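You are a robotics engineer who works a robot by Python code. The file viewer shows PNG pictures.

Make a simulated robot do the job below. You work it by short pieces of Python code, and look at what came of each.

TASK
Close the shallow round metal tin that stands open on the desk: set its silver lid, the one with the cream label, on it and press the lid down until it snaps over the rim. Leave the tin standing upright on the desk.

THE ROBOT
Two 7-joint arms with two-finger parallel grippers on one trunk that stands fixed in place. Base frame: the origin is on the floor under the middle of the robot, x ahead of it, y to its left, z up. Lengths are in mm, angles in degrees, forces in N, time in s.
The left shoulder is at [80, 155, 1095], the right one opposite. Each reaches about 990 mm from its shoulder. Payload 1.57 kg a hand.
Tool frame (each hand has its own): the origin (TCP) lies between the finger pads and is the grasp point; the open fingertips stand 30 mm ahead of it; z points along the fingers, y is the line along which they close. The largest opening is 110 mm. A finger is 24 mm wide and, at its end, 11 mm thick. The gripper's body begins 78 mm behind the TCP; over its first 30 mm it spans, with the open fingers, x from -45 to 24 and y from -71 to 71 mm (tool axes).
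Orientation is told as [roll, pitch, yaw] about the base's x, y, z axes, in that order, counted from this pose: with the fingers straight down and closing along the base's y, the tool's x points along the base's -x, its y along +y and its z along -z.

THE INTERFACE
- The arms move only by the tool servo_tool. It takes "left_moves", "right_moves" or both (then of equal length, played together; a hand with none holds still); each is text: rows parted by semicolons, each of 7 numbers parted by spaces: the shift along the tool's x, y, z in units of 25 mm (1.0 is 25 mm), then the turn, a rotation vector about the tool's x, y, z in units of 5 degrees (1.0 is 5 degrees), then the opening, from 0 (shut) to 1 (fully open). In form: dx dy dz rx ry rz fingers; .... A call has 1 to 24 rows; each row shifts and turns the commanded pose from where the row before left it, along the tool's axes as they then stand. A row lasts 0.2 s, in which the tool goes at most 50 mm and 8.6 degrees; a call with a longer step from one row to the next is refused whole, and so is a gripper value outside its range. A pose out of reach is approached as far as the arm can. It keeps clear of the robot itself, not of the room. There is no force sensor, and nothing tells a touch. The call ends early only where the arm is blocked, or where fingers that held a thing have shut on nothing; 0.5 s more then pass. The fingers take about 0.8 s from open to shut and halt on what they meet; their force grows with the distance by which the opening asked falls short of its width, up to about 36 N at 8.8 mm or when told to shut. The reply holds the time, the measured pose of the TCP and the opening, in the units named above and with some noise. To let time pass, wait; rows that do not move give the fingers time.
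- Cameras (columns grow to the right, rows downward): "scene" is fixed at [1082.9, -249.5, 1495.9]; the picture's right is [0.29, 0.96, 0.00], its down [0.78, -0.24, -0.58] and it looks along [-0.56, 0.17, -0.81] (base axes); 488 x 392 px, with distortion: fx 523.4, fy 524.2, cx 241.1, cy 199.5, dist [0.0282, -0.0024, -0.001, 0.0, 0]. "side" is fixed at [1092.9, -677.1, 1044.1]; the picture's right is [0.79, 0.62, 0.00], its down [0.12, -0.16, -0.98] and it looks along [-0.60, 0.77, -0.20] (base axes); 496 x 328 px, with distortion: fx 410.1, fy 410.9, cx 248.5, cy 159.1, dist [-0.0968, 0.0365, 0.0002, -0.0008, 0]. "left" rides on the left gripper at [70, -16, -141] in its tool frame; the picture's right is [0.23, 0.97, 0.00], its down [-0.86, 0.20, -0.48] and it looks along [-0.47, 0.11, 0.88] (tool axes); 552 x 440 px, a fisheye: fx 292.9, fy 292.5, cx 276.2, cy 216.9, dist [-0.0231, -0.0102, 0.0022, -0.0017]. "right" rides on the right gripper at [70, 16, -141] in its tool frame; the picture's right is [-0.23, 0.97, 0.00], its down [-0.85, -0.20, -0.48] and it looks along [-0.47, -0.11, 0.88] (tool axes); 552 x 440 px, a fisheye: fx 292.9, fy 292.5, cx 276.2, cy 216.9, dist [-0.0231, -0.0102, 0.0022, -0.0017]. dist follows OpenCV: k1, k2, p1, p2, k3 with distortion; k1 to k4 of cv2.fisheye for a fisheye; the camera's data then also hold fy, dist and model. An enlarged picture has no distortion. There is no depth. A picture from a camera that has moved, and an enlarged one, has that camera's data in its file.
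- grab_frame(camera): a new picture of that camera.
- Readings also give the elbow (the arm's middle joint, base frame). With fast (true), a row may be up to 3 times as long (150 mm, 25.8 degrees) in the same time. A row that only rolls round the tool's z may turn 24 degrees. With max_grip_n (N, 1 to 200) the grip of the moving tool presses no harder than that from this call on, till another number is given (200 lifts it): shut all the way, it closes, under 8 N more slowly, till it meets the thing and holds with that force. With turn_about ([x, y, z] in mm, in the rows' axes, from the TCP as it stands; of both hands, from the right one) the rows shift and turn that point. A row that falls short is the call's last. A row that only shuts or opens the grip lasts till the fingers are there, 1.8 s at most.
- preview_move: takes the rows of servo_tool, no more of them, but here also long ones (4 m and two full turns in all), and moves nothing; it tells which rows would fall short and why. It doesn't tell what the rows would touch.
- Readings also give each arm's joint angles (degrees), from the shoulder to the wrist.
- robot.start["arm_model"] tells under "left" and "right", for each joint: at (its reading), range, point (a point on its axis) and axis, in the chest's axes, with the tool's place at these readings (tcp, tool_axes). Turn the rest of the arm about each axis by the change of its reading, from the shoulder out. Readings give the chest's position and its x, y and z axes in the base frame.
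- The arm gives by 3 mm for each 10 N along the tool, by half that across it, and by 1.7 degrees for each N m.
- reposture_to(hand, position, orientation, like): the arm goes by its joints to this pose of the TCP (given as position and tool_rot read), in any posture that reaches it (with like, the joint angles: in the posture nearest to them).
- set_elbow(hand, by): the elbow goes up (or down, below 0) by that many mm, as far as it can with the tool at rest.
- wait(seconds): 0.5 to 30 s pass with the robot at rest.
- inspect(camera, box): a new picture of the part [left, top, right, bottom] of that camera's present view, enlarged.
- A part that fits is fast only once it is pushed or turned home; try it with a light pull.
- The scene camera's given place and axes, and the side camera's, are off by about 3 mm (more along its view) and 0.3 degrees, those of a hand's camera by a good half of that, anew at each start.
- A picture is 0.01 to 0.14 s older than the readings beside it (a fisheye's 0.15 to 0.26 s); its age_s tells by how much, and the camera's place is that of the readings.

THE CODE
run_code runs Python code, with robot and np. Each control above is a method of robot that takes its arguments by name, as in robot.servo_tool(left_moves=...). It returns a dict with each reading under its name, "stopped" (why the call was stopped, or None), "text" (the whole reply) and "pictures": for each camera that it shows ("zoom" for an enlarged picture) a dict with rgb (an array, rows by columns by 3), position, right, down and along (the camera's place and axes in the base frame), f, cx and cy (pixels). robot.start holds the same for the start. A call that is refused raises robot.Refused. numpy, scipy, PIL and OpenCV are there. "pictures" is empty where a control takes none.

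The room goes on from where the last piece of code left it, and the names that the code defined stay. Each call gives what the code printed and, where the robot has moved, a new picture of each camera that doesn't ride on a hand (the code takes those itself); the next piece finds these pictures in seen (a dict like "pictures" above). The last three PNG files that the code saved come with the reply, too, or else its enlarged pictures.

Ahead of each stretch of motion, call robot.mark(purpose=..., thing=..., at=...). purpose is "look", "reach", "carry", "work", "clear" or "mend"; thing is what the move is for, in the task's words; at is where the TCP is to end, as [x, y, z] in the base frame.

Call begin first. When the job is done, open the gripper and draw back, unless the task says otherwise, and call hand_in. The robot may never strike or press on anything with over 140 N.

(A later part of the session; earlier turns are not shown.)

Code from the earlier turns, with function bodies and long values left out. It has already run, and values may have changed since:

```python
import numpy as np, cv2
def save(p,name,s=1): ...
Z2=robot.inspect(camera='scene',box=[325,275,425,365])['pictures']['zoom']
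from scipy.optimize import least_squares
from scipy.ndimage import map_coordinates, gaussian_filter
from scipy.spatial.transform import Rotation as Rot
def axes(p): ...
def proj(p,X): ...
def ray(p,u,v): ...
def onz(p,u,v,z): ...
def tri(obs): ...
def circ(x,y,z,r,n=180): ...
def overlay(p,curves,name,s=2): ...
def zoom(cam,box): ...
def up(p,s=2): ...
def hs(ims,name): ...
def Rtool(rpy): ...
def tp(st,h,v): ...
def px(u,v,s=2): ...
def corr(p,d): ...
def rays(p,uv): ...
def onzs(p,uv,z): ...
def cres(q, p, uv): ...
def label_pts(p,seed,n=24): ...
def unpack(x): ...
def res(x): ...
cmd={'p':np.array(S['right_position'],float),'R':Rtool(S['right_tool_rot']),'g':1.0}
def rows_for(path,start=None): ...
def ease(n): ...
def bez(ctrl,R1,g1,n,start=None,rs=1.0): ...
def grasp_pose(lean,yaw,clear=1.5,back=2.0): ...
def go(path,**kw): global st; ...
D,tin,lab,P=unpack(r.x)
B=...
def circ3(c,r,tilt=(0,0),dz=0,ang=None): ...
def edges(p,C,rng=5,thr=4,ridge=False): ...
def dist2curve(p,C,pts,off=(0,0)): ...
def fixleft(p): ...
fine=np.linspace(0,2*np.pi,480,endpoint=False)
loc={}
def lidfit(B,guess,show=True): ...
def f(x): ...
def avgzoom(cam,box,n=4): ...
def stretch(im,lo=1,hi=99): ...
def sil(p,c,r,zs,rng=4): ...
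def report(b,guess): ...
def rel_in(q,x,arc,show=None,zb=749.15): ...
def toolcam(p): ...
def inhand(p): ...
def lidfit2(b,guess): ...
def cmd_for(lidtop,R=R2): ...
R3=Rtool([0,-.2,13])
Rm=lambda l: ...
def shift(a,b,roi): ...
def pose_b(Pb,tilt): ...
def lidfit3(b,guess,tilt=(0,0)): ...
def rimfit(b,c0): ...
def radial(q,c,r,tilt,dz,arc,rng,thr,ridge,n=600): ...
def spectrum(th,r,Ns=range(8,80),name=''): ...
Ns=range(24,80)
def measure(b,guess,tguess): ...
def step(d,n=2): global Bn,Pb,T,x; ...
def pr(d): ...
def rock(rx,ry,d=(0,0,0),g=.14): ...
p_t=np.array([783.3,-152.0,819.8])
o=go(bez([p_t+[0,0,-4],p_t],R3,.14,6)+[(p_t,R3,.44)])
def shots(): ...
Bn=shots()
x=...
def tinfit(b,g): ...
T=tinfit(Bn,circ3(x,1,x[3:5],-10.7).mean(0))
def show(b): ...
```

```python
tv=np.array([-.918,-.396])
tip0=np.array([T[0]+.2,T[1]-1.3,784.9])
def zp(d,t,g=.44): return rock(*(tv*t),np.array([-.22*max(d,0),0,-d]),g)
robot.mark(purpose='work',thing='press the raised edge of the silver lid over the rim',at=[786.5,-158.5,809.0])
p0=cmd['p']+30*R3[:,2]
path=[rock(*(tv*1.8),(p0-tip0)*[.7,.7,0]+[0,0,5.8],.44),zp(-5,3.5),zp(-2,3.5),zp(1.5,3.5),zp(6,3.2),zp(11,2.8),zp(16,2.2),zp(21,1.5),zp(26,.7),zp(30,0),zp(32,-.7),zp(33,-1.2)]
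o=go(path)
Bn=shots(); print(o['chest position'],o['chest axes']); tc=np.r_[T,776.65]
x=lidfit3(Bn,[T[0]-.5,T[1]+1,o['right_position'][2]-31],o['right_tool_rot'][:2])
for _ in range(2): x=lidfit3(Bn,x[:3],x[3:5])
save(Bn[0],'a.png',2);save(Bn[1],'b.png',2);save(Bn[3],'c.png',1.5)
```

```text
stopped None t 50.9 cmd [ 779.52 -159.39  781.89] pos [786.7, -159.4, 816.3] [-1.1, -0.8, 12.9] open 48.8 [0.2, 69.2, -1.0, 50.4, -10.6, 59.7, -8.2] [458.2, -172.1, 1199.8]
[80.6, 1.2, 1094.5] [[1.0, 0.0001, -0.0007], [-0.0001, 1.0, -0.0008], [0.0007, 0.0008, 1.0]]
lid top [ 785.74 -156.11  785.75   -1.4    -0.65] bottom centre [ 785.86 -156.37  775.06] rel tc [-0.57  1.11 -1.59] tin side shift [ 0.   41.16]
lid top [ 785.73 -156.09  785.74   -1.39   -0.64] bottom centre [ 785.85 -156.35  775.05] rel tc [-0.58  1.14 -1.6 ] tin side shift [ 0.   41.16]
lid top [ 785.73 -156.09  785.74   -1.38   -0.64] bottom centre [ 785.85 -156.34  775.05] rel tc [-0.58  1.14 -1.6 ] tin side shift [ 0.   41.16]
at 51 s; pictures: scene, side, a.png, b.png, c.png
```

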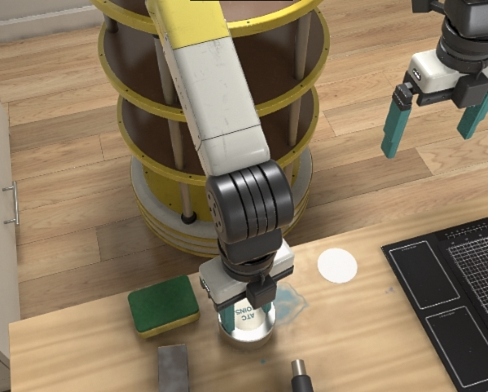

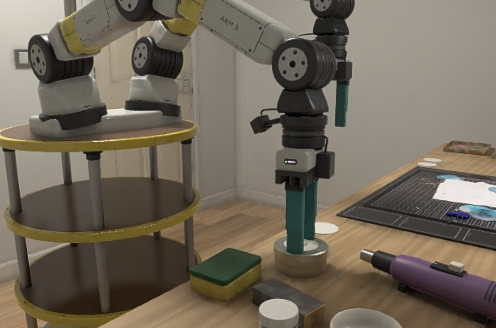

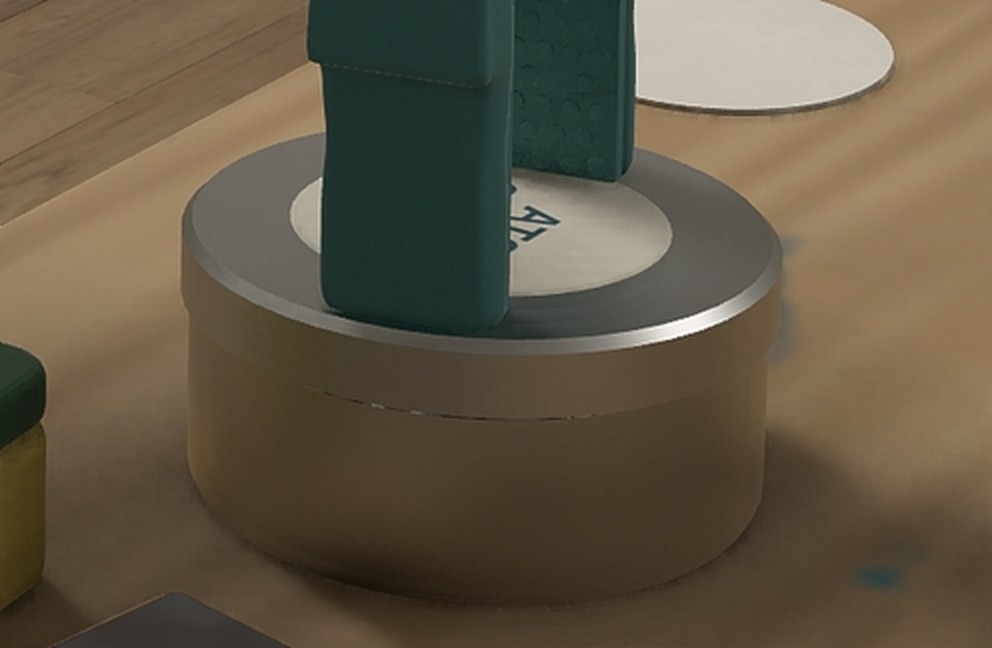

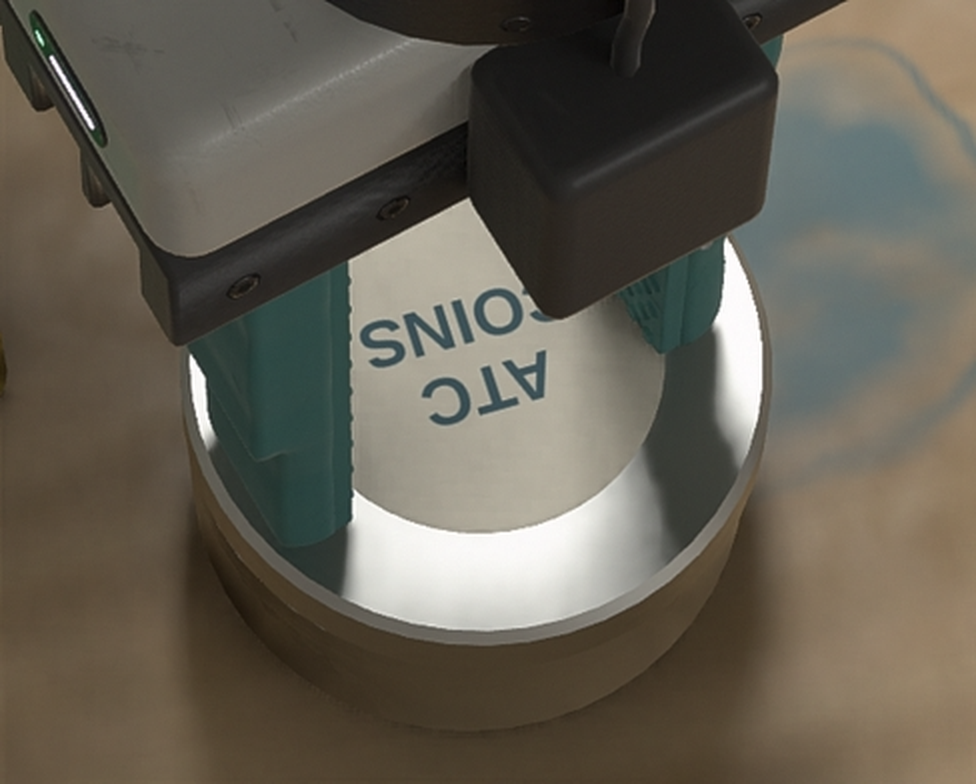

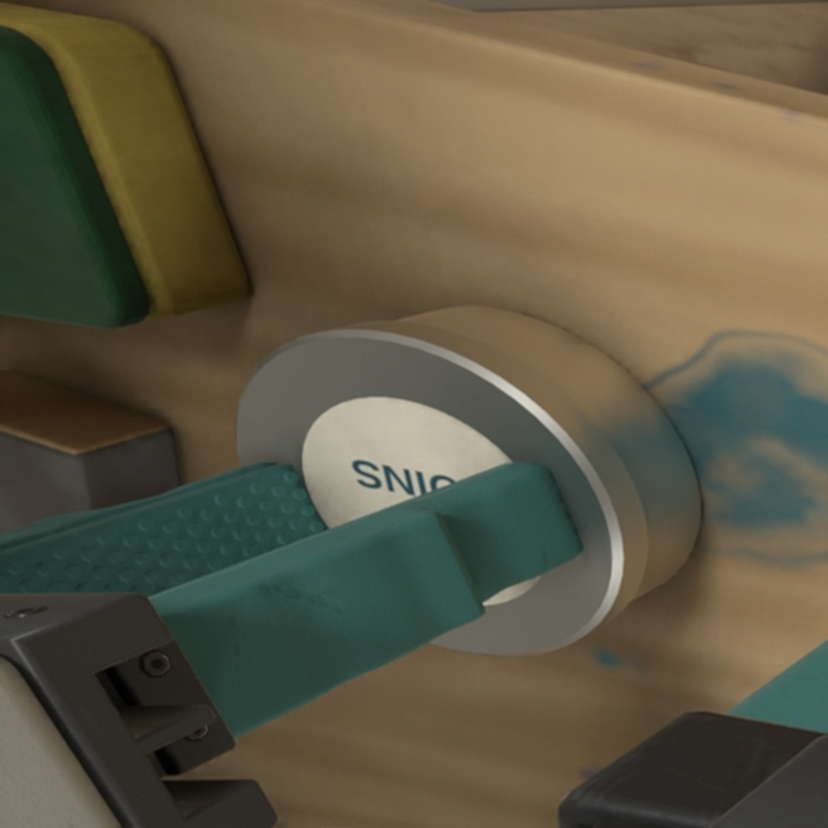

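```python
robot.mark(purpose='mend',thing='silver lid: take it again to turn it on the rim',at=[786.0,-157.5,808.0])
path=[zp(30,-1.2),zp(23,-1),zp(14,-.7),zp(5,-.3),zp(-3,0),zp(-8,0),zp(-9,0),zp(-9,0,.9)]
o=go(path)
Bn=shots()
x=lidfit3(Bn,[785.8,-156.2,786.5],(-2,-1))
for _ in range(3): x=lidfit3(Bn,x[:3],x[3:5])
save(Bn[0],'a.png',2);save(Bn[1],'b.png',2);save(Bn[2],'c.png',1.5)
T=tinfit(Bn,T)
```

```text
stopped None t 53.1 cmd [ 786.53 -158.81  823.9 ] pos [787.1, -158.7, 824.2] [0.0, -0.2, 12.8] open 98.9 [0.5, 67.8, -0.4, 51.1, -9.9, 60.8, -8.7] [457.8, -177.6, 1204.2]
lid top [ 782.97 -154.17  782.73   -0.96   -8.74] bottom centre [ 784.59 -154.35  772.16] rel tc [-1.84  3.14 -4.49] tin side shift [-0.51 41.21]
lid top [ 782.59 -153.7   785.34   -7.27   -7.25] bottom centre [ 783.94 -155.05  774.81] rel tc [-2.49  2.44 -1.84] tin side shift [-0.51 41.21]
lid top [ 782.69 -153.83  785.9    -8.17   -6.52] bottom centre [ 783.9  -155.34  775.38] rel tc [-2.53  2.14 -1.27] tin side shift [-0.51 41.21]
lid top [ 782.69 -153.82  785.89   -8.16   -6.54] bottom centre [ 783.91 -155.34  775.37] rel tc [-2.52  2.15 -1.28] tin side shift [-0.51 41.21]
tin [ 785.68 -157.23] [ 785.76 -157.26] 66 [-0.06 41.22]
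at 53 s; pictures: scene, side, a.png, b.png, c.png
```

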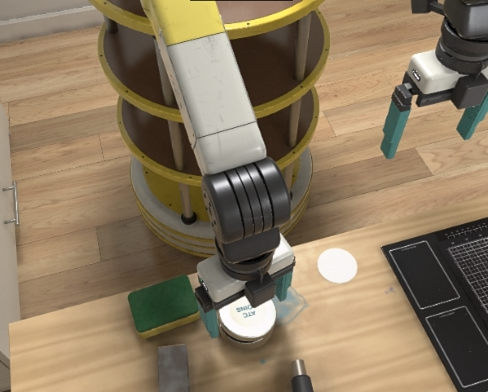

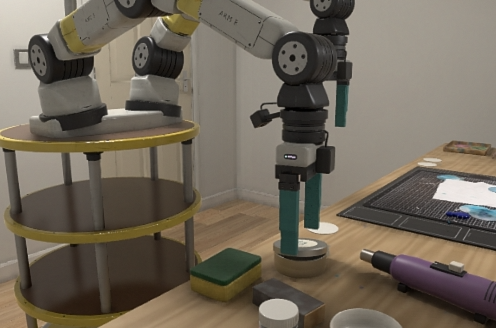

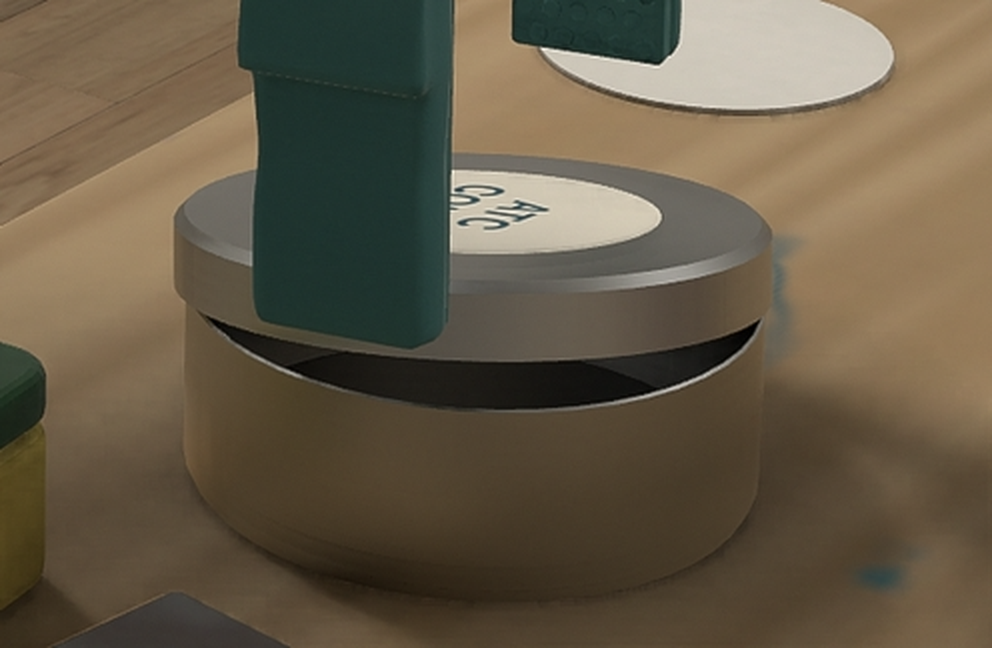

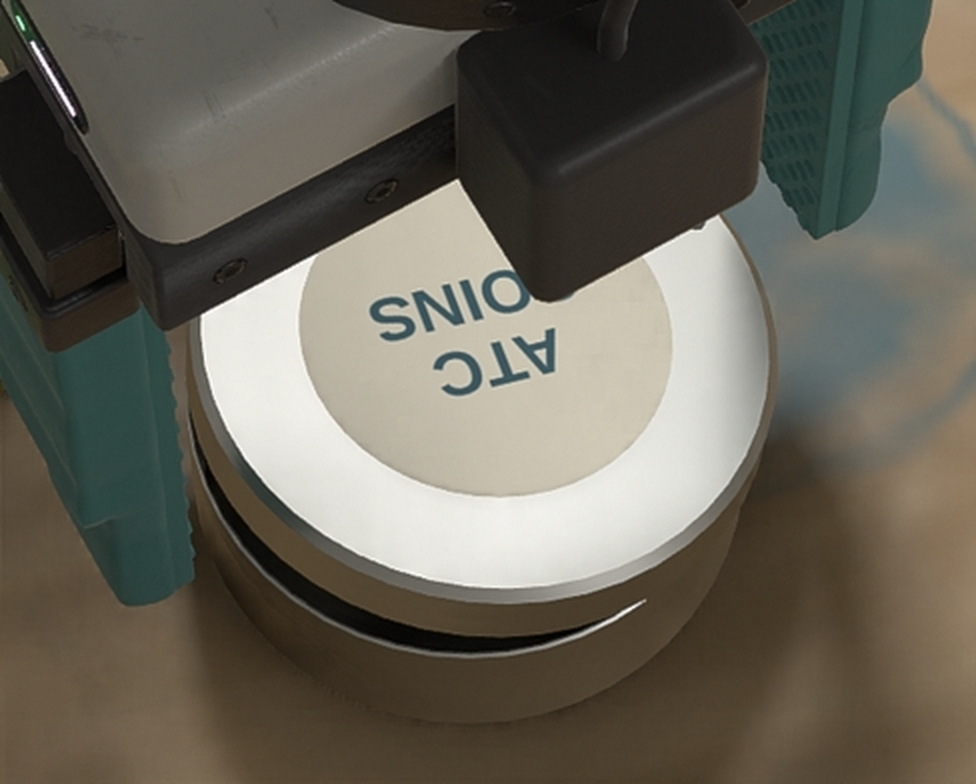

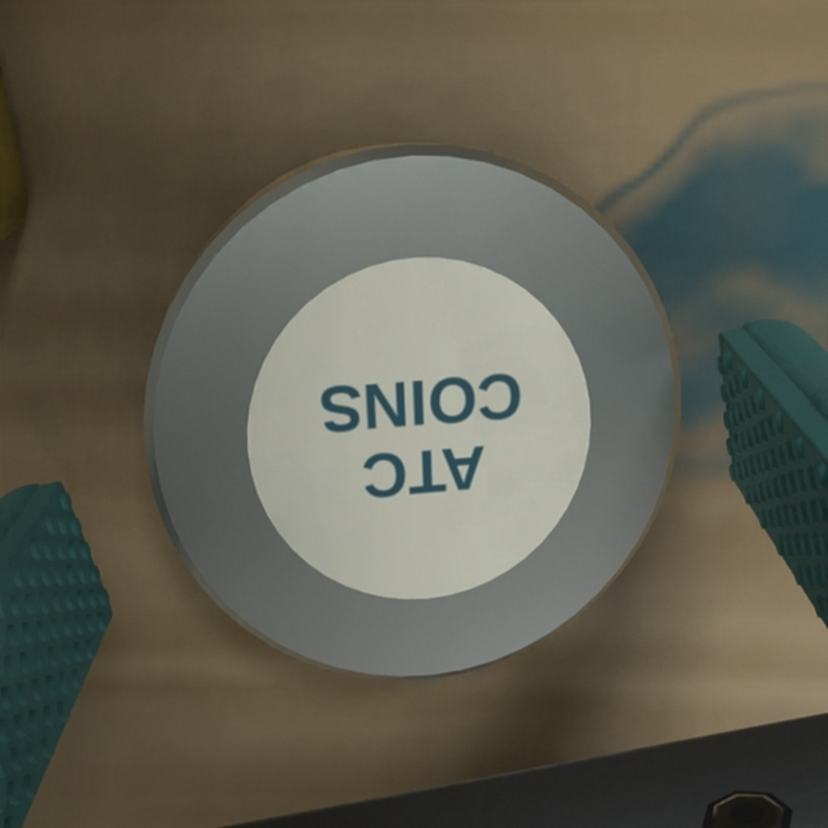

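```python
Rl=Rot.from_rotvec(np.radians([x[3]-.1,x[4]-.2,0])).as_matrix()
Rg2=Rl@Rtool([0,-.2,20]); n=Rl[:,2]
g2=x[:3]+n*(30-9.4)+[.4,-1.3,-1.3]
path=bez([g2+n*19,g2+n*12,g2],Rg2,.92,8,rs=.6)
for q in path:
    L=(np.array([q[0]+q[1]@[a,b*50,30] for a in(-12,12) for b in(-1,1)])-x[:3])@Rl; print(np.hypot(L[:,0],L[:,1]),L[:,2])
print(robot.preview_move(right_moves=rows_for(path))['text'])
robot.mark(purpose='mend',thing='silver lid: take it again to turn it on the rim',at=[float(v) for v in g2])
o=go(path+[(g2,Rg2,.66)])
Bn=shots()
for _ in range(2): x=lidfit3(Bn,x[:3],x[3:5])
save(Bn[0],'a.png',2);save(Bn[1],'b.png',2);save(Bn[2],'c.png',1.5)
T=tinfit(Bn,T)
```

```text
[57.18 45.97 56.28 44.25] [-1.77 13.69 -0.04 15.42]
[55.2  47.66 54.7  46.73] [-0.15 12.26  1.18 13.59]
[53.57 49.21 53.4  48.89] [1.16 9.17 1.95 9.95]
[53.07 49.82 52.99 49.73] [1.33 4.19 1.55 4.4 ]
[52.87 50.01 52.83 49.97] [-1.1  -1.1  -1.19 -1.19]
[52.54 50.29 52.55 50.31] [-5.62 -5.62 -5.71 -5.71]
[52.49 50.33 52.51 50.35] [-9.35 -9.35 -9.43 -9.43]
[52.49 50.33 52.51 50.35] [-10.87 -10.87 -10.95 -10.95]
every row is in reach
stopped None t 55.5 cmd [ 780.69 -152.17  804.83] pos [781.2, -150.7, 804.7] [-9.9, -3.7, 20.4] open 87.0 [-5.3, 64.8, -5.7, 63.6, -17.0, 46.6, -6.2] [448.9, -148.2, 1229.6]
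lid top [ 782.13 -153.04  786.01   -8.01   -6.12] bottom centre [ 783.27 -154.53  775.48] rel tc [-3.16  2.96 -1.17] tin side shift [-0.53 41.21]
lid top [ 782.13 -153.05  786.02   -8.01   -6.13] bottom centre [ 783.27 -154.53  775.48] rel tc [-3.16  2.95 -1.17] tin side shift [-0.53 41.21]
tin [ 785.48 -157.23] [ 785.63 -157.28] 60 [-0.11 41.09]
at 56 s; pictures: scene, side, a.png, b.png, c.png
```

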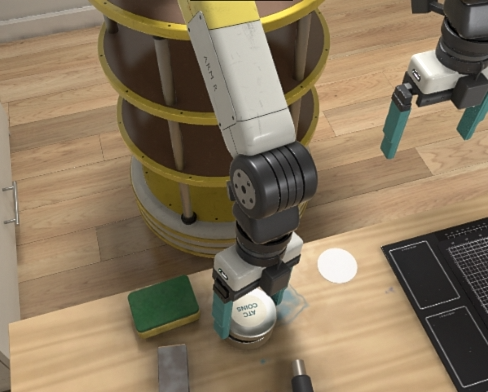

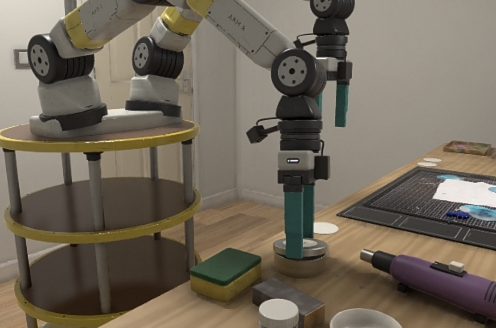

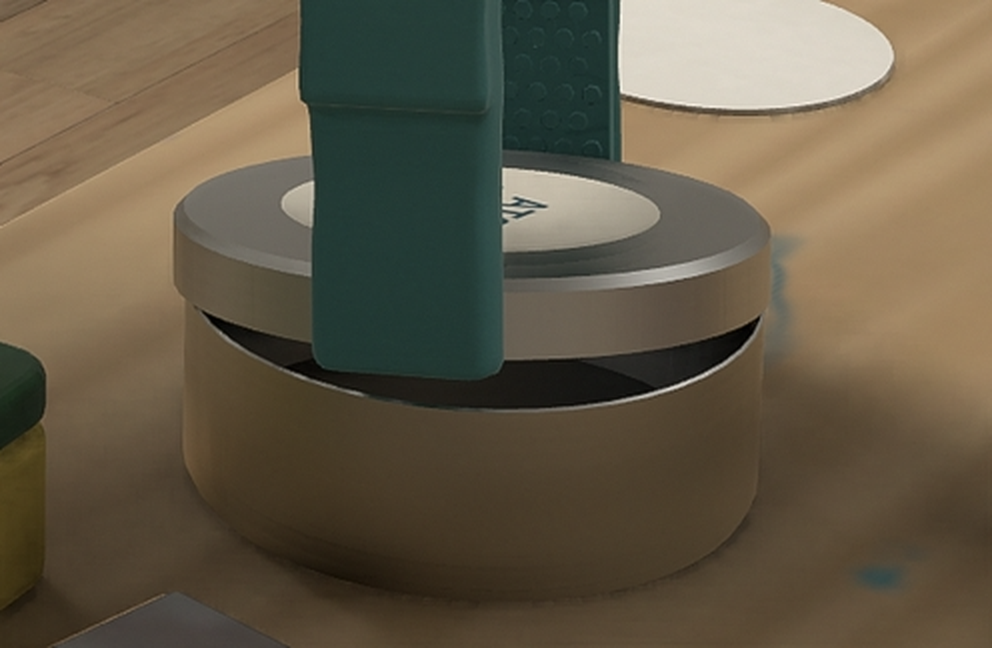

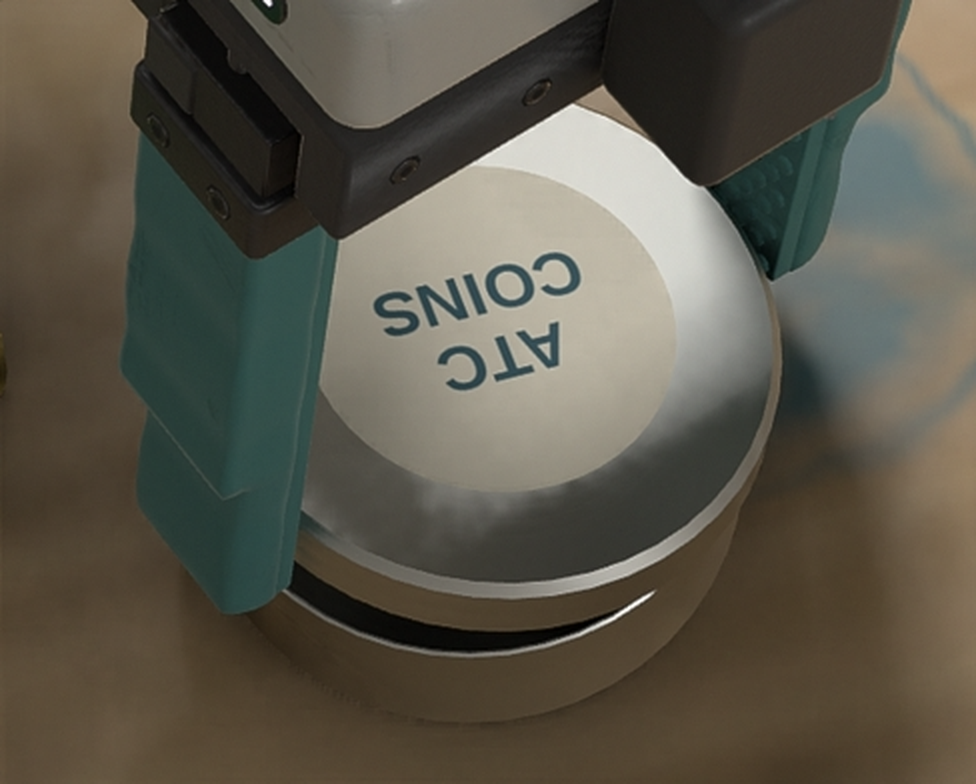

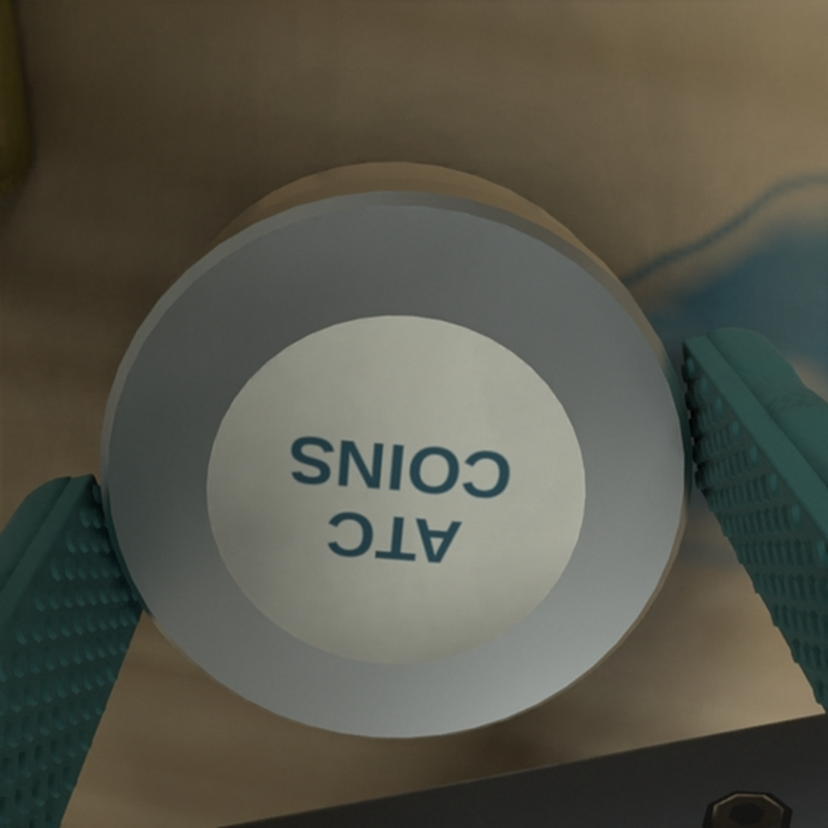

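```python
B_g3=Bn; x_g3=x.copy(); c_g3=(cmd['p'].copy(),cmd['R'].copy())
def flat_label(p,x,n=240):
    R=Rot.from_rotvec(np.radians([x[3],x[4],0])).as_matrix(); s=np.linspace(-24,24,n); X,Y=np.meshgrid(s,s,indexing='ij')
    w=proj(p,x[:3]+np.c_[X.ravel(),Y.ravel(),np.zeros(n*n)]@R.T)
    return map_coordinates(p['rgb'][...,0].astype(np.float32),[w[:,1],w[:,0]],order=1).reshape(n,n)
ref=flat_label(corr(Z2,D['scene']),np.r_[lab[:3],0,0])
def lidyaw(b,x,g=0):
    im=flat_label(corr(b[1],loc['scene']),x); M=cv2.getRotationMatrix2D((119.5,119.5),g,1).astype(np.float32)
    m=np.zeros(ref.shape,np.uint8); m[70:190,45:200]=1
    cc,M=cv2.findTransformECC(ref,im,M,cv2.MOTION_EUCLIDEAN,(3,300,1e-7),m,5); return round(float(np.degrees(np.arctan2(M[0,1],M[0,0]))),2),round(cc,3)
print('lid yaw now',lidyaw(Bn,x),'at first hover',lidyaw(B,np.array([770.28,-153.9,792.94,0,0])))
spectrum(*radial(corr(Bn[0],loc['side']),[*T,776.65],40.63,(0,0),0,(-120,10),2.5,3,True,600),Ns,'tin now side')
spectrum(*radial(corr(Bn[1],loc['scene']),[*T,776.65],40.63,(0,0),0,(-55,20),3.5,3,True,400),Ns,'tin now scene')
spectrum(*radial(corr(Bn[1],loc['scene']),x,41.07,x[3:5],-.2,(-55,80),3,3,False,600),Ns,'lid now scene')
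# which out-of-round shapes explain the resting poses?
ph=np.radians(np.arange(0,360,.5))
def rp(N,a0,ap): return ap/np.cos((ph-a0+np.pi/N)%(2*np.pi/N)-np.pi/N)
rng_=np.random.default_rng(0); K=60
states=[('level',(-.14,-.05),None,None,0.4,-.7),('level',(.6,.7),None,None,.4,-.7),('level',(.3,.6),None,None,.4,-.7),
('two',(-.35,.9),(-7.64,-3.49),-2.25,-.3,-1.7),('two',(-1.6,1.9),(-8.26,-6.78),-1.33,-1,-2),
('one',(-1.1,-.5),(1.0,-3.95),-.25,.4,-.7),('one',(-.6,-.4),(1.05,-4.0),1.05,.4,-.7),('free',(-1.8,-.4),(1,-3.9),1.1,.4,-.7)]
noise=rng_.normal(0,.14,(len(states),K,2))
def like(Nl,Nt,al,at,gap):
    tot=[]
    for (kind,e,t,z,yl,yt),nz in zip(states,noise):
        e=np.array(e)+nz
        ov=(rp(Nt,at+np.radians(yt),41.1)-rp(Nl,al+np.radians(yl),41.1+gap))[None]-(e[:,:1]*np.cos(ph)+e[:,1:]*np.sin(ph))
        if t is not None:
            sl=np.radians(t[0]*np.sin(ph)-t[1]*np.cos(ph)); ov=ov+41*sl**2/2; h=z+41.3*sl
        O=ov>0
        if kind=='level':
            c=np.cumsum(np.c_[O,O],1); p=((c[:,360:1080]-c[:,:720]).min(1)>0).mean()
        else:
            side=(t[0]*np.cos(ph)+t[1]*np.sin(ph))>0
            h1=np.where(O&side,h,9).min(1);h2=np.where(O&~side,h,9).min(1); s=.3
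            p={'two':np.exp(-(h1**2+h2**2)/2/s**2),'one':np.exp(-np.minimum(h1,h2)**2/2/s**2),'free':np.minimum(h1,h2)>-.2}[kind].mean()
        tot.append(np.log(p+.004))
    return sum(tot),np.round(tot,1)
out=[]
for N in (8,10,12,14,16,18,20,24,32):
    best=[]
    for al in (0,np.pi/N):
        for at in np.arange(0,360/N,1.25):
            for gap in np.arange(-.4,1.3,.15):
                l,tt=like(N,N,al,np.radians(at),gap); best.append((round(l,1),N,round(np.degrees(al),1),at,round(gap,2),tt.tolist()))
    for b in sorted(best)[::-1][:4]: print([float(v) for v in b[:5]],b[5])
```

```text
lid yaw now (1.94, 0.95) at first hover (0.02, 0.951)
tin now side 518 rms 0.069 [(0.038, 49, -3.3), (0.036, 48, -2.19), (0.028, 50, 2.8), (0.023, 47, -1.12)] N48 [(0.036, 48, -2.19)]
tin now scene 398 rms 0.045 [(0.033, 48, -2.3), (0.032, 47, -2.01), (0.031, 49, -2.56), (0.026, 46, -1.68)] N48 [(0.033, 48, -2.3)]
lid now scene 574 rms 0.039 [(0.034, 48, 1.72), (0.028, 49, 1.89), (0.028, 47, 1.56), (0.015, 46, 1.6)] N48 [(0.034, 48, 1.72)]
[-10.9, 8.0, 22.5, 26.25, 0.65] [-0.1, -0.9, -1.4, -1.8, -3.1, -0.2, -3.4, 0.0]
[-11.2, 8.0, 22.5, 25.0, 0.35] [-0.3, -1.1, -2.1, -2.0, -2.0, -0.5, -3.1, 0.0]
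[-11.3, 8.0, 22.5, 26.25, 0.5] [0.0, -0.1, -0.1, -4.8, -3.3, -0.6, -2.4, 0.0]
[-11.8, 8.0, 22.5, 27.5, 0.95] [-0.0, -0.6, -0.9, -1.8, -5.0, -0.1, -3.4, 0.0]
[-10.4, 10.0, 18.0, 13.75, 0.8] [0.0, -0.0, 0.0, -5.5, -1.9, -0.6, -2.5, 0.0]
[-10.6, 10.0, 18.0, 12.5, 0.95] [0.0, -0.0, 0.0, -5.5, -2.2, -0.8, -2.1, 0.0]
[-10.6, 10.0, 18.0, 10.0, 1.25] [0.0, 0.0, 0.0, -5.5, -2.3, -1.2, -1.5, 0.0]
[-10.7, 10.0, 0.0, 3.75, 0.35] [0.0, -0.3, -0.0, -5.5, -3.3, -0.8, -0.8, 0.0]
[-10.0, 12.0, 0.0, 8.75, 0.95] [0.0, -0.4, -0.1, -5.5, -0.3, -2.1, -1.6, 0.0]
[-10.1, 12.0, 0.0, 11.25, 1.1] [0.0, -0.2, 0.0, -5.5, -0.6, -2.5, -1.3, 0.0]
[-10.2, 12.0, 0.0, 7.5, 0.8] [0.0, -0.2, -0.1, -5.5, -0.2, -2.3, -1.8, 0.0]
[-10.3, 12.0, 15.0, 12.5, 0.5] [-0.0, -0.9, -0.6, -5.5, -1.0, -1.3, -1.1, 0.0]
[-7.7, 14.0, 0.0, 16.25, 0.8] [0.0, -0.1, 0.0, -5.5, -0.2, -1.1, -0.9, 0.0]
[-7.7, 14.0, 0.0, 15.0, 0.8] [0.0, -0.0, 0.0, -5.5, -0.3, -1.2, -0.7, 0.0]
[-7.8, 14.0, 0.0, 13.75, 0.8] [0.0, -0.0, 0.0, -5.5, -0.6, -1.0, -0.7, 0.0]
[-8.2, 14.0, 0.0, 17.5, 0.8] [0.0, -0.2, -0.1, -5.5, -0.3, -1.1, -1.0, 0.0]
[-9.0, 16.0, 11.2, 18.75, 0.5] [0.0, -0.2, -0.0, -5.5, -1.5, -1.0, -0.7, 0.0]
[-9.1, 16.0, 11.2, 21.25, 0.65] [0.0, -0.7, -0.1, -5.5, -1.7, -0.6, -0.4, 0.0]
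[-9.3, 16.0, 11.2, 20.0, 0.65] [-0.0, -1.2, -0.5, -5.5, -1.1, -0.5, -0.5, 0.0]
[-9.5, 16.0, 0.0, 20.0, 0.35] [0.0, -1.0, -0.4, -5.5, -1.5, -0.5, -0.6, 0.0]
[-10.4, 18.0, 10.0, 1.25, 0.5] [0.0, -0.2, -0.0, -5.5, -1.9, -1.9, -0.9, 0.0]
[-10.5, 18.0, 10.0, 0.0, 0.5] [0.0, -0.3, -0.1, -5.5, -2.1, -1.7, -0.8, 0.0]
[-10.6, 18.0, 10.0, 18.75, 0.5] [0.0, -0.5, -0.2, -5.5, -2.3, -1.5, -0.7, 0.0]
[-10.7, 18.0, 10.0, 2.5, 0.5] [0.0, -0.3, -0.2, -5.5, -1.9, -1.7, -1.0, 0.0]
[-11.5, 20.0, 9.0, 3.75, 0.35] [0.0, -0.3, -0.0, -5.5, -3.7, -1.2, -0.9, 0.0]
[-11.7, 20.0, 9.0, 5.0, 0.35] [0.0, -1.2, -0.8, -5.5, -2.9, -0.8, -0.6, 0.0]
[-11.8, 20.0, 9.0, 6.25, 0.2] [0.0, -0.1, 0.0, -5.5, -4.3, -1.3, -0.7, 0.0]
[-11.8, 20.0, 0.0, 7.5, 0.35] [0.0, -0.4, -0.1, -5.5, -4.0, -1.4, -0.4, 0.0]
[-13.1, 24.0, 0.0, 11.25, 0.2] [0.0, -0.1, 0.0, -5.5, -5.1, -1.7, -0.6, 0.0]
[-13.5, 24.0, 0.0, 10.0, 0.2] [0.0, -0.0, 0.0, -5.5, -5.3, -1.8, -0.8, 0.0]
[-13.5, 24.0, 0.0, 7.5, 0.2] [0.0, -0.0, 0.0, -5.5, -5.5, -1.6, -1.0, 0.0]
[-13.6, 24.0, 0.0, 6.25, 0.2] [0.0, -0.1, 0.0, -5.5, -5.5, -1.6, -0.9, 0.0]
[-13.5, 32.0, 0.0, 10.0, 0.05] [0.0, -0.2, -0.0, -5.5, -5.5, -1.6, -0.7, 0.0]
[-13.8, 32.0, 5.6, 10.0, 0.05] [0.0, 0.0, 0.0, -5.5, -5.5, -2.1, -0.7, 0.0]
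[-13.9, 32.0, 5.6, 8.75, 0.05] [0.0, -0.3, -0.1, -5.5, -5.5, -1.8, -0.7, 0.0]
[-14.0, 32.0, 5.6, 3.75, 0.05] [0.0, -0.1, 0.0, -5.5, -5.5, -2.2, -0.7, 0.0]
at 56 s; pictures: none, as the robot has not moved
```

```python
Rl=Rot.from_rotvec(np.radians([x[3]-.1,x[4]-.2,0])).as_matrix()
Pb0=circ3(x,1,x[3:5],-10.7).mean(0); Rrel=Rl.T@cmd['R']; v_b=cmd['R'].T@(Pb0-cmd['p'])
tv=np.array([x[3]-.1,x[4]-.2]); t0=np.linalg.norm(tv); tv/=t0; hd=np.array([-tv[1],tv[0],0]); print(t0,hd)
tc=np.array([785.6,-157.25,776.65])
def pose_c(Pb,tilt,yaw=3.5,g=.66):
    R=Rot.from_rotvec(np.radians(np.r_[tv*tilt,0])).as_matrix()@Rot.from_euler('z',yaw,degrees=True).as_matrix()@Rrel
    return np.array(Pb)-R@v_b,R,g
e0=(Pb0-tc)*[1,1,0]
Pb=tc+.9*hd+[0,0,1.4]
path=[pose_c(tc+e0+[0,0,.2],9.3,.3),pose_c(tc+e0+[0,0,1.6],7.5,1.5),pose_c(tc+e0*.9+[0,0,1.8],5.6,2.8),pose_c(tc+e0*.7+[0,0,1.6],4.6,3.5),
      pose_c(tc+e0*.4+[0,0,1.5],4.5),pose_c(tc+e0*.1+[0,0,1.4],4.5),pose_c(tc+.5*hd+[0,0,1.4],4.5),pose_c(Pb,4.5)]
robot.mark(purpose='mend',thing='turn the silver lid and centre it against the rim of the tin',at=[float(v) for v in path[-1][0]])
o=go(path); Bn=shots()
x=lidfit3(Bn,Pb+[0,0,10.7]-.84*hd,tv*4.5)
for _ in range(2): x=lidfit3(Bn,x[:3],x[3:5])
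save(Bn[0],'a.png',2);save(Bn[1],'b.png',2)
T=tinfit(Bn,tc+.5*hd); print('lid-tin',circ3(x,1,x[3:5],-10.7).mean(0)[:2]-T); rimfit(Bn,np.r_[T,776.65])
print(lidyaw(Bn,x,5))
spectrum(*radial(corr(Bn[0],loc['side']),[*T,776.65],40.63,(0,0),0,(-120,10),2.5,3,True,600),Ns,'tin now side')
```

```text
10.282581860505697 [ 0.62 -0.79  0.  ]
stopped None t 57.2 cmd [ 785.51 -157.9   807.6 ] pos [785.9, -156.4, 807.1] [-4.6, -1.6, 23.6] open 87.0 [-1.0, 67.1, -0.9, 56.4, -14.8, 54.0, -14.7] [454.1, -167.3, 1213.0]
lid top [ 785.74 -157.41  788.36   -3.63   -2.45] bottom centre [ 786.19 -158.08  777.69] rel tc [ 0.59 -0.83  1.04] tin side shift [ 0.34 41.28]
lid top [ 785.74 -157.41  788.36   -3.63   -2.46] bottom centre [ 786.2  -158.09  777.7 ] rel tc [ 0.6  -0.84  1.05] tin side shift [ 0.34 41.28]
lid top [ 785.74 -157.41  788.36   -3.63   -2.46] bottom centre [ 786.2  -158.09  777.7 ] rel tc [ 0.6  -0.84  1.05] tin side shift [ 0.34 41.28]
tin [ 786.6  -158.37] [ 786.63 -158.38] 55 [-0.02 41.22]
lid-tin [-0.41  0.28]
rim rel tc [ 1.3  -1.12  0.  ] [22, 13]
(5.43, 0.989)
tin now side 394 rms 0.074 [(0.035, 48, -2.27), (0.031, 49, -3.18), (0.029, 53, 2.19), (0.028, 52, 3.38)] N48 [(0.035, 48, -2.27)]
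at 57 s; pictures: scene, side, a.png, b.png
```

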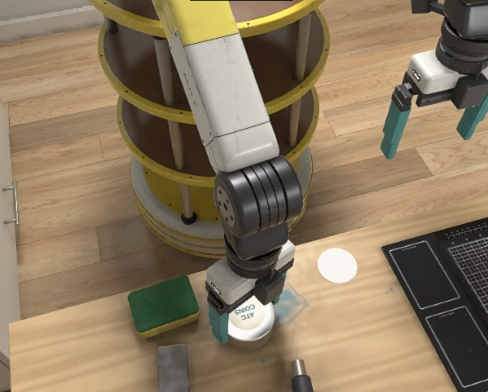

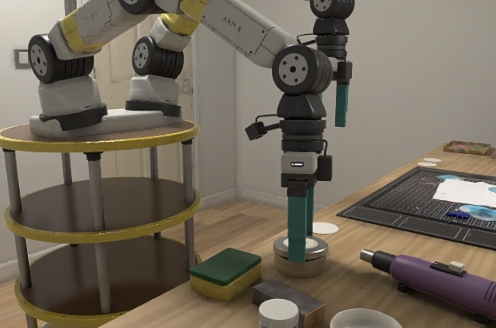

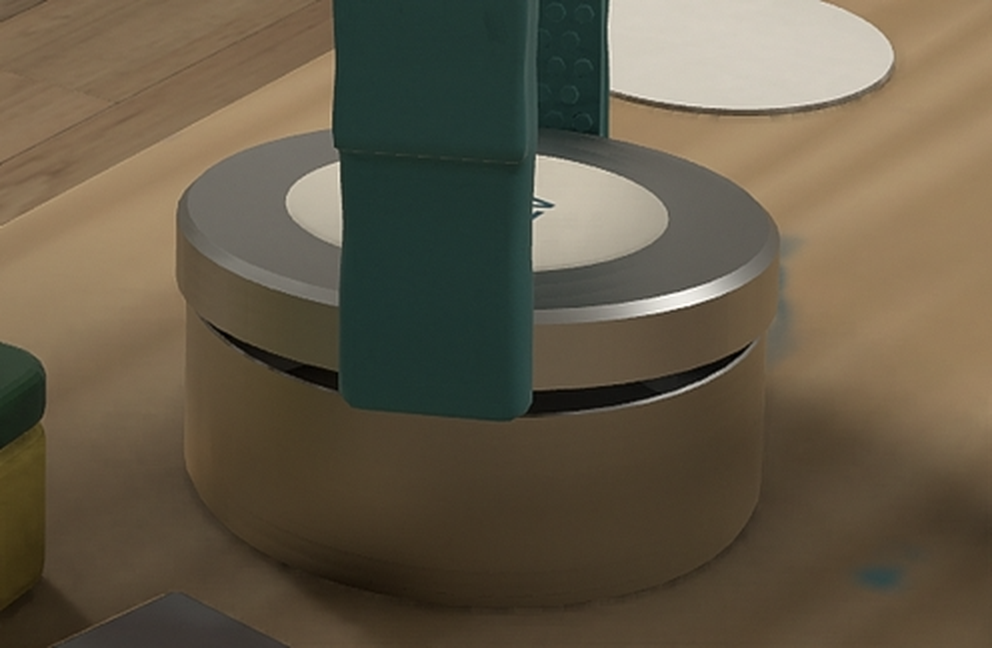

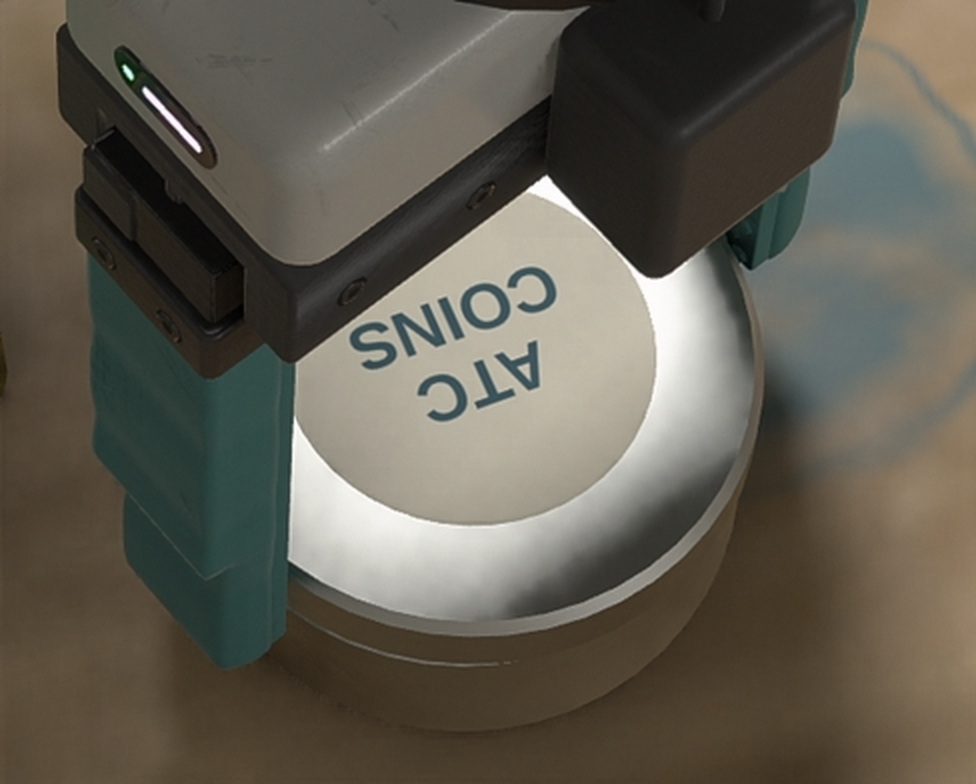

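```python
path=[pose_c(Pb+s*(1.3*hd+[0,0,.5]),4.5) for s in (.25,.5,.75,1)]; Pb=Pb+1.3*hd+[0,0,.5]
o=go(path); Bn=shots()
def meas2(g,tg):
    global x,T
    x=lidfit3(Bn,g,x[3:5])
    x=lidfit3(Bn,x[:3],x[3:5])
    T=tinfit(Bn,tg); pb=circ3(x,1,x[3:5],-10.7).mean(0); pm=circ3(x,1,x[3:5],-6).mean(0)
    s_=sil(corr(Bn[0],loc['side']),pm,42.6,np.arange(x[2]-7.5,x[2]-4.5,.5))[0]
    e=pb[:2]-T; print('lid-tin',e,'along hd',e@hd[:2],'across',e@[-hd[1],hd[0]],'lid sil bias',s_); rimfit(Bn,np.r_[T,776.65])
    save(Bn[0],'a.png',2)
meas2(x[:3]+1.3*hd,T+.8*hd[:2])
```

```text
stopped None t 58.1 cmd [ 786.31 -158.92  808.1 ] pos [786.1, -158.6, 809.0] [-4.6, -1.6, 23.6] open 87.0 [-0.8, 67.2, -0.9, 56.1, -14.8, 54.2, -14.8] [455.5, -168.1, 1211.5]
lid top [ 786.76 -158.75  788.71   -3.72   -2.55] bottom centre [ 787.23 -159.44  778.05] rel tc [ 1.63 -2.19  1.4 ] tin side shift [ 0.51 41.35]
lid top [ 786.76 -158.75  788.72   -3.71   -2.54] bottom centre [ 787.23 -159.44  778.05] rel tc [ 1.63 -2.19  1.4 ] tin side shift [ 0.51 41.35]
tin [ 787.61 -159.55] [ 787.77 -159.6 ] 53 [-0.11 41.19]
lid-tin [-0.38  0.11] along hd -0.3178241438203076 across -0.2345849740444233 lid sil bias [ 0.1  42.72]
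rim rel tc [ 2.41 -2.34  0.  ] [23, 18]
at 58 s; pictures: scene, side, a.png
```

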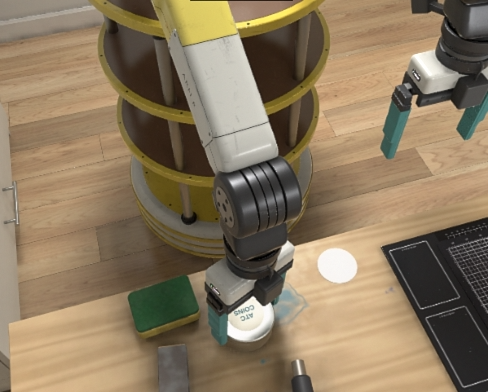

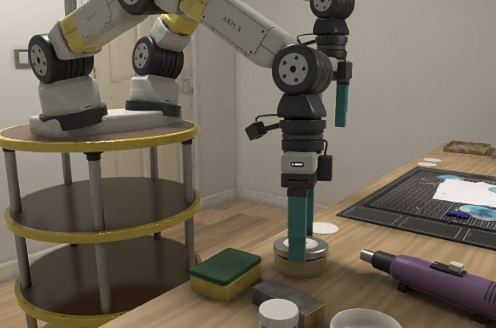

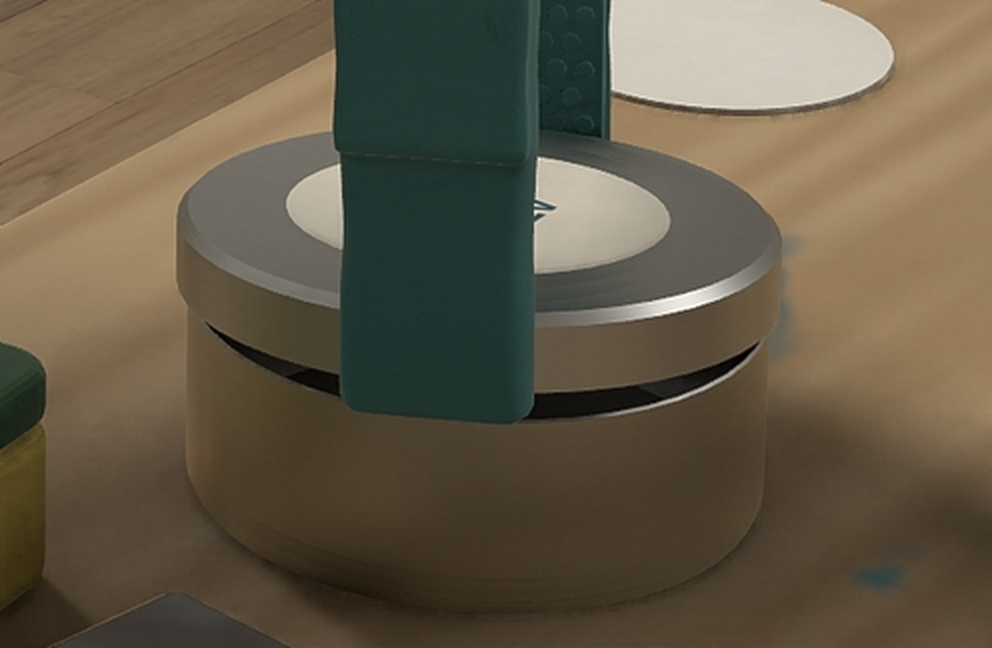

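```python
def probe(y0,y1,push=1.2):
    global Pb,Bn
    path=[pose_c(Pb+s*push*hd,4.5,y0+(y1-y0)*w) for s,w in ((0,.5),(.1,1),(.4,1),(.7,1),(1,1))]; Pb=Pb+push*hd
    go(path); Bn=shots(); meas2(x[:3]+push*hd,T+.8*push*hd[:2])
    print(lidyaw(Bn,x,2+y1))
    spectrum(*radial(corr(Bn[0],loc['side']),[*T,776.65],40.63,(0,0),0,(-120,10),2.5,3,True,600),Ns,'tin now side')
probe(3.5,7)
```

```text
stopped None t 59.2 cmd [ 787.15 -159.82  808.11] pos [787.0, -159.5, 810.1] [-4.4, -1.4, 26.8] open 87.0 [-0.3, 67.1, -0.1, 56.1, -15.4, 54.2, -18.1] [455.8, -173.1, 1211.4]
lid top [ 787.12 -159.87  788.86   -3.56   -2.65] bottom centre [ 787.62 -160.54  778.19] rel tc [ 2.02 -3.29  1.54] tin side shift [ 0.34 41.46]
lid top [ 787.12 -159.88  788.86   -3.56   -2.65] bottom centre [ 787.62 -160.54  778.19] rel tc [ 2.02 -3.29  1.54] tin side shift [ 0.34 41.46]
tin [ 787.67 -160.12] [ 787.79 -160.15] 52 [-0.08 41.2 ]
lid-tin [-0.05 -0.42] along hd 0.2993888051870498 across -0.30194436575018585 lid sil bias [ 0.09 42.63]
rim rel tc [ 2.51 -3.02  0.  ] [20, 9]
(8.85, 0.911)
tin now side 343 rms 0.067 [(0.029, 48, -2.9), (0.028, 49, 3.64), (0.023, 44, -1.9), (0.022, 53, 2.51)] N48 [(0.029, 48, -2.9)]
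at 59 s; pictures: scene, side, a.png
```

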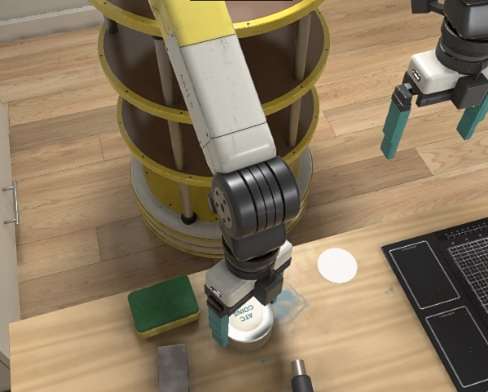

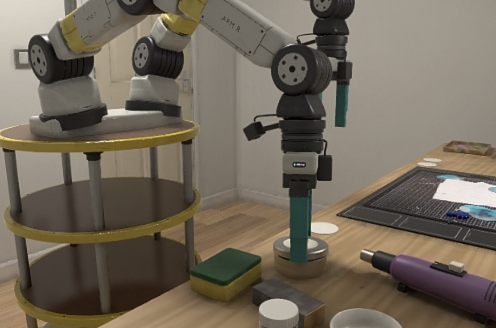

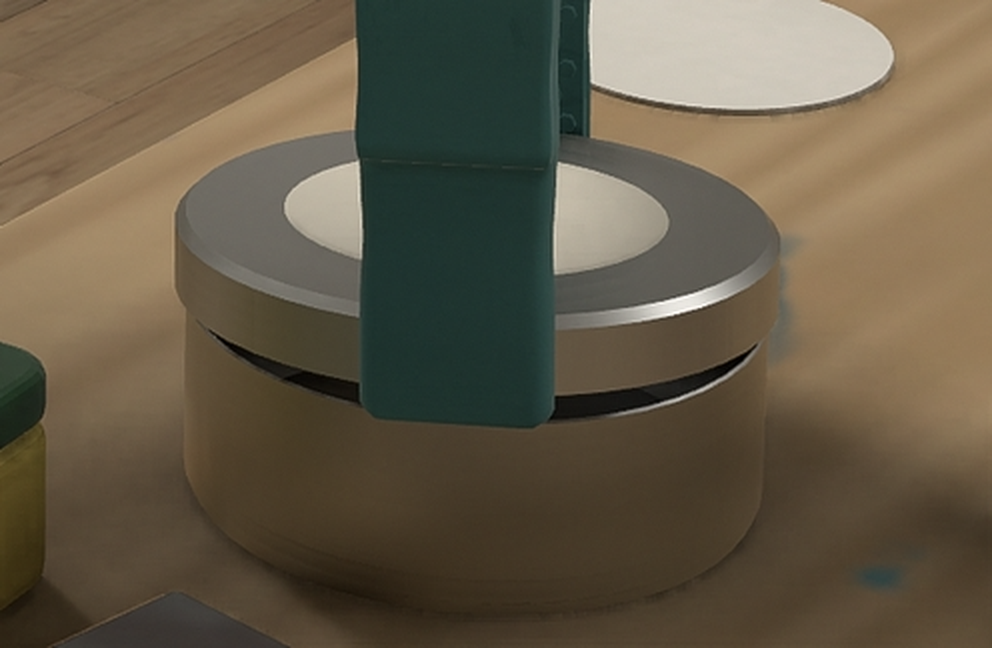

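```python
seq=[(.25,-.6,4.3),(.55,-1.3,3.9),(.85,-2.1,3.3),(1.1,-2.9,2.7),(1.35,-3.7,2.1),(1.5,-4.6,1.3),(1.5,-5.6,.5),(1.5,-6.5,0)]
path=[pose_c(Pb+a*hd+[0,0,dz],t,7.3) for a,dz,t in seq]; Pb=Pb+1.5*hd+[0,0,-6.5]
robot.mark(purpose='work',thing='press the silver lid down over the rim of the tin',at=[float(v) for v in path[-1][0]+[0,0,-4]])
z0=st['right_position'][2]; o=go(path)
def shots():
    return zoom('side',[258,226,346,284]),zoom('scene',[198,280,294,358]),zoom('right',[190,95,370,255]),zoom('left',[20,135,100,215])
Bn=shots(); x[3:5]=0
save(Bn[0],'a.png',2);save(Bn[1],'b.png',2);save(Bn[3],'c.png',1.5)
meas2(np.r_[T+1.5*hd[:2],x[2]+o['right_position'][2]-z0],T+1.5*hd[:2])
```

```text
stopped None t 61.3 cmd [ 789.51 -162.82  801.55] pos [789.7, -162.2, 803.9] [-0.5, -0.7, 27.3] open 87.0 [2.0, 70.2, 2.4, 49.9, -13.4, 59.4, -21.8] [462.6, -182.7, 1190.4]
lid top [ 789.34 -161.    782.76   -0.32   -0.17] bottom centre [ 789.37 -161.06  772.06] rel tc [ 3.77 -3.81 -4.59] tin side shift [ 1.06 41.54]
lid top [ 789.34 -161.    782.76   -0.32   -0.16] bottom centre [ 789.37 -161.06  772.06] rel tc [ 3.77 -3.81 -4.59] tin side shift [ 1.06 41.54]
tin [ 789.05 -160.96] [ 789.13 -160.99] 50 [-0.06 41.24]
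lid-tin [ 0.32 -0.1 ] along hd 0.2751966336108007 across 0.1970055972302332 lid sil bias [ 0.15 42.67]
rim rel tc [ 3.9  -3.54  0.  ] [0, 28]
at 61 s; pictures: scene, side, b.png, c.png, a.png
```

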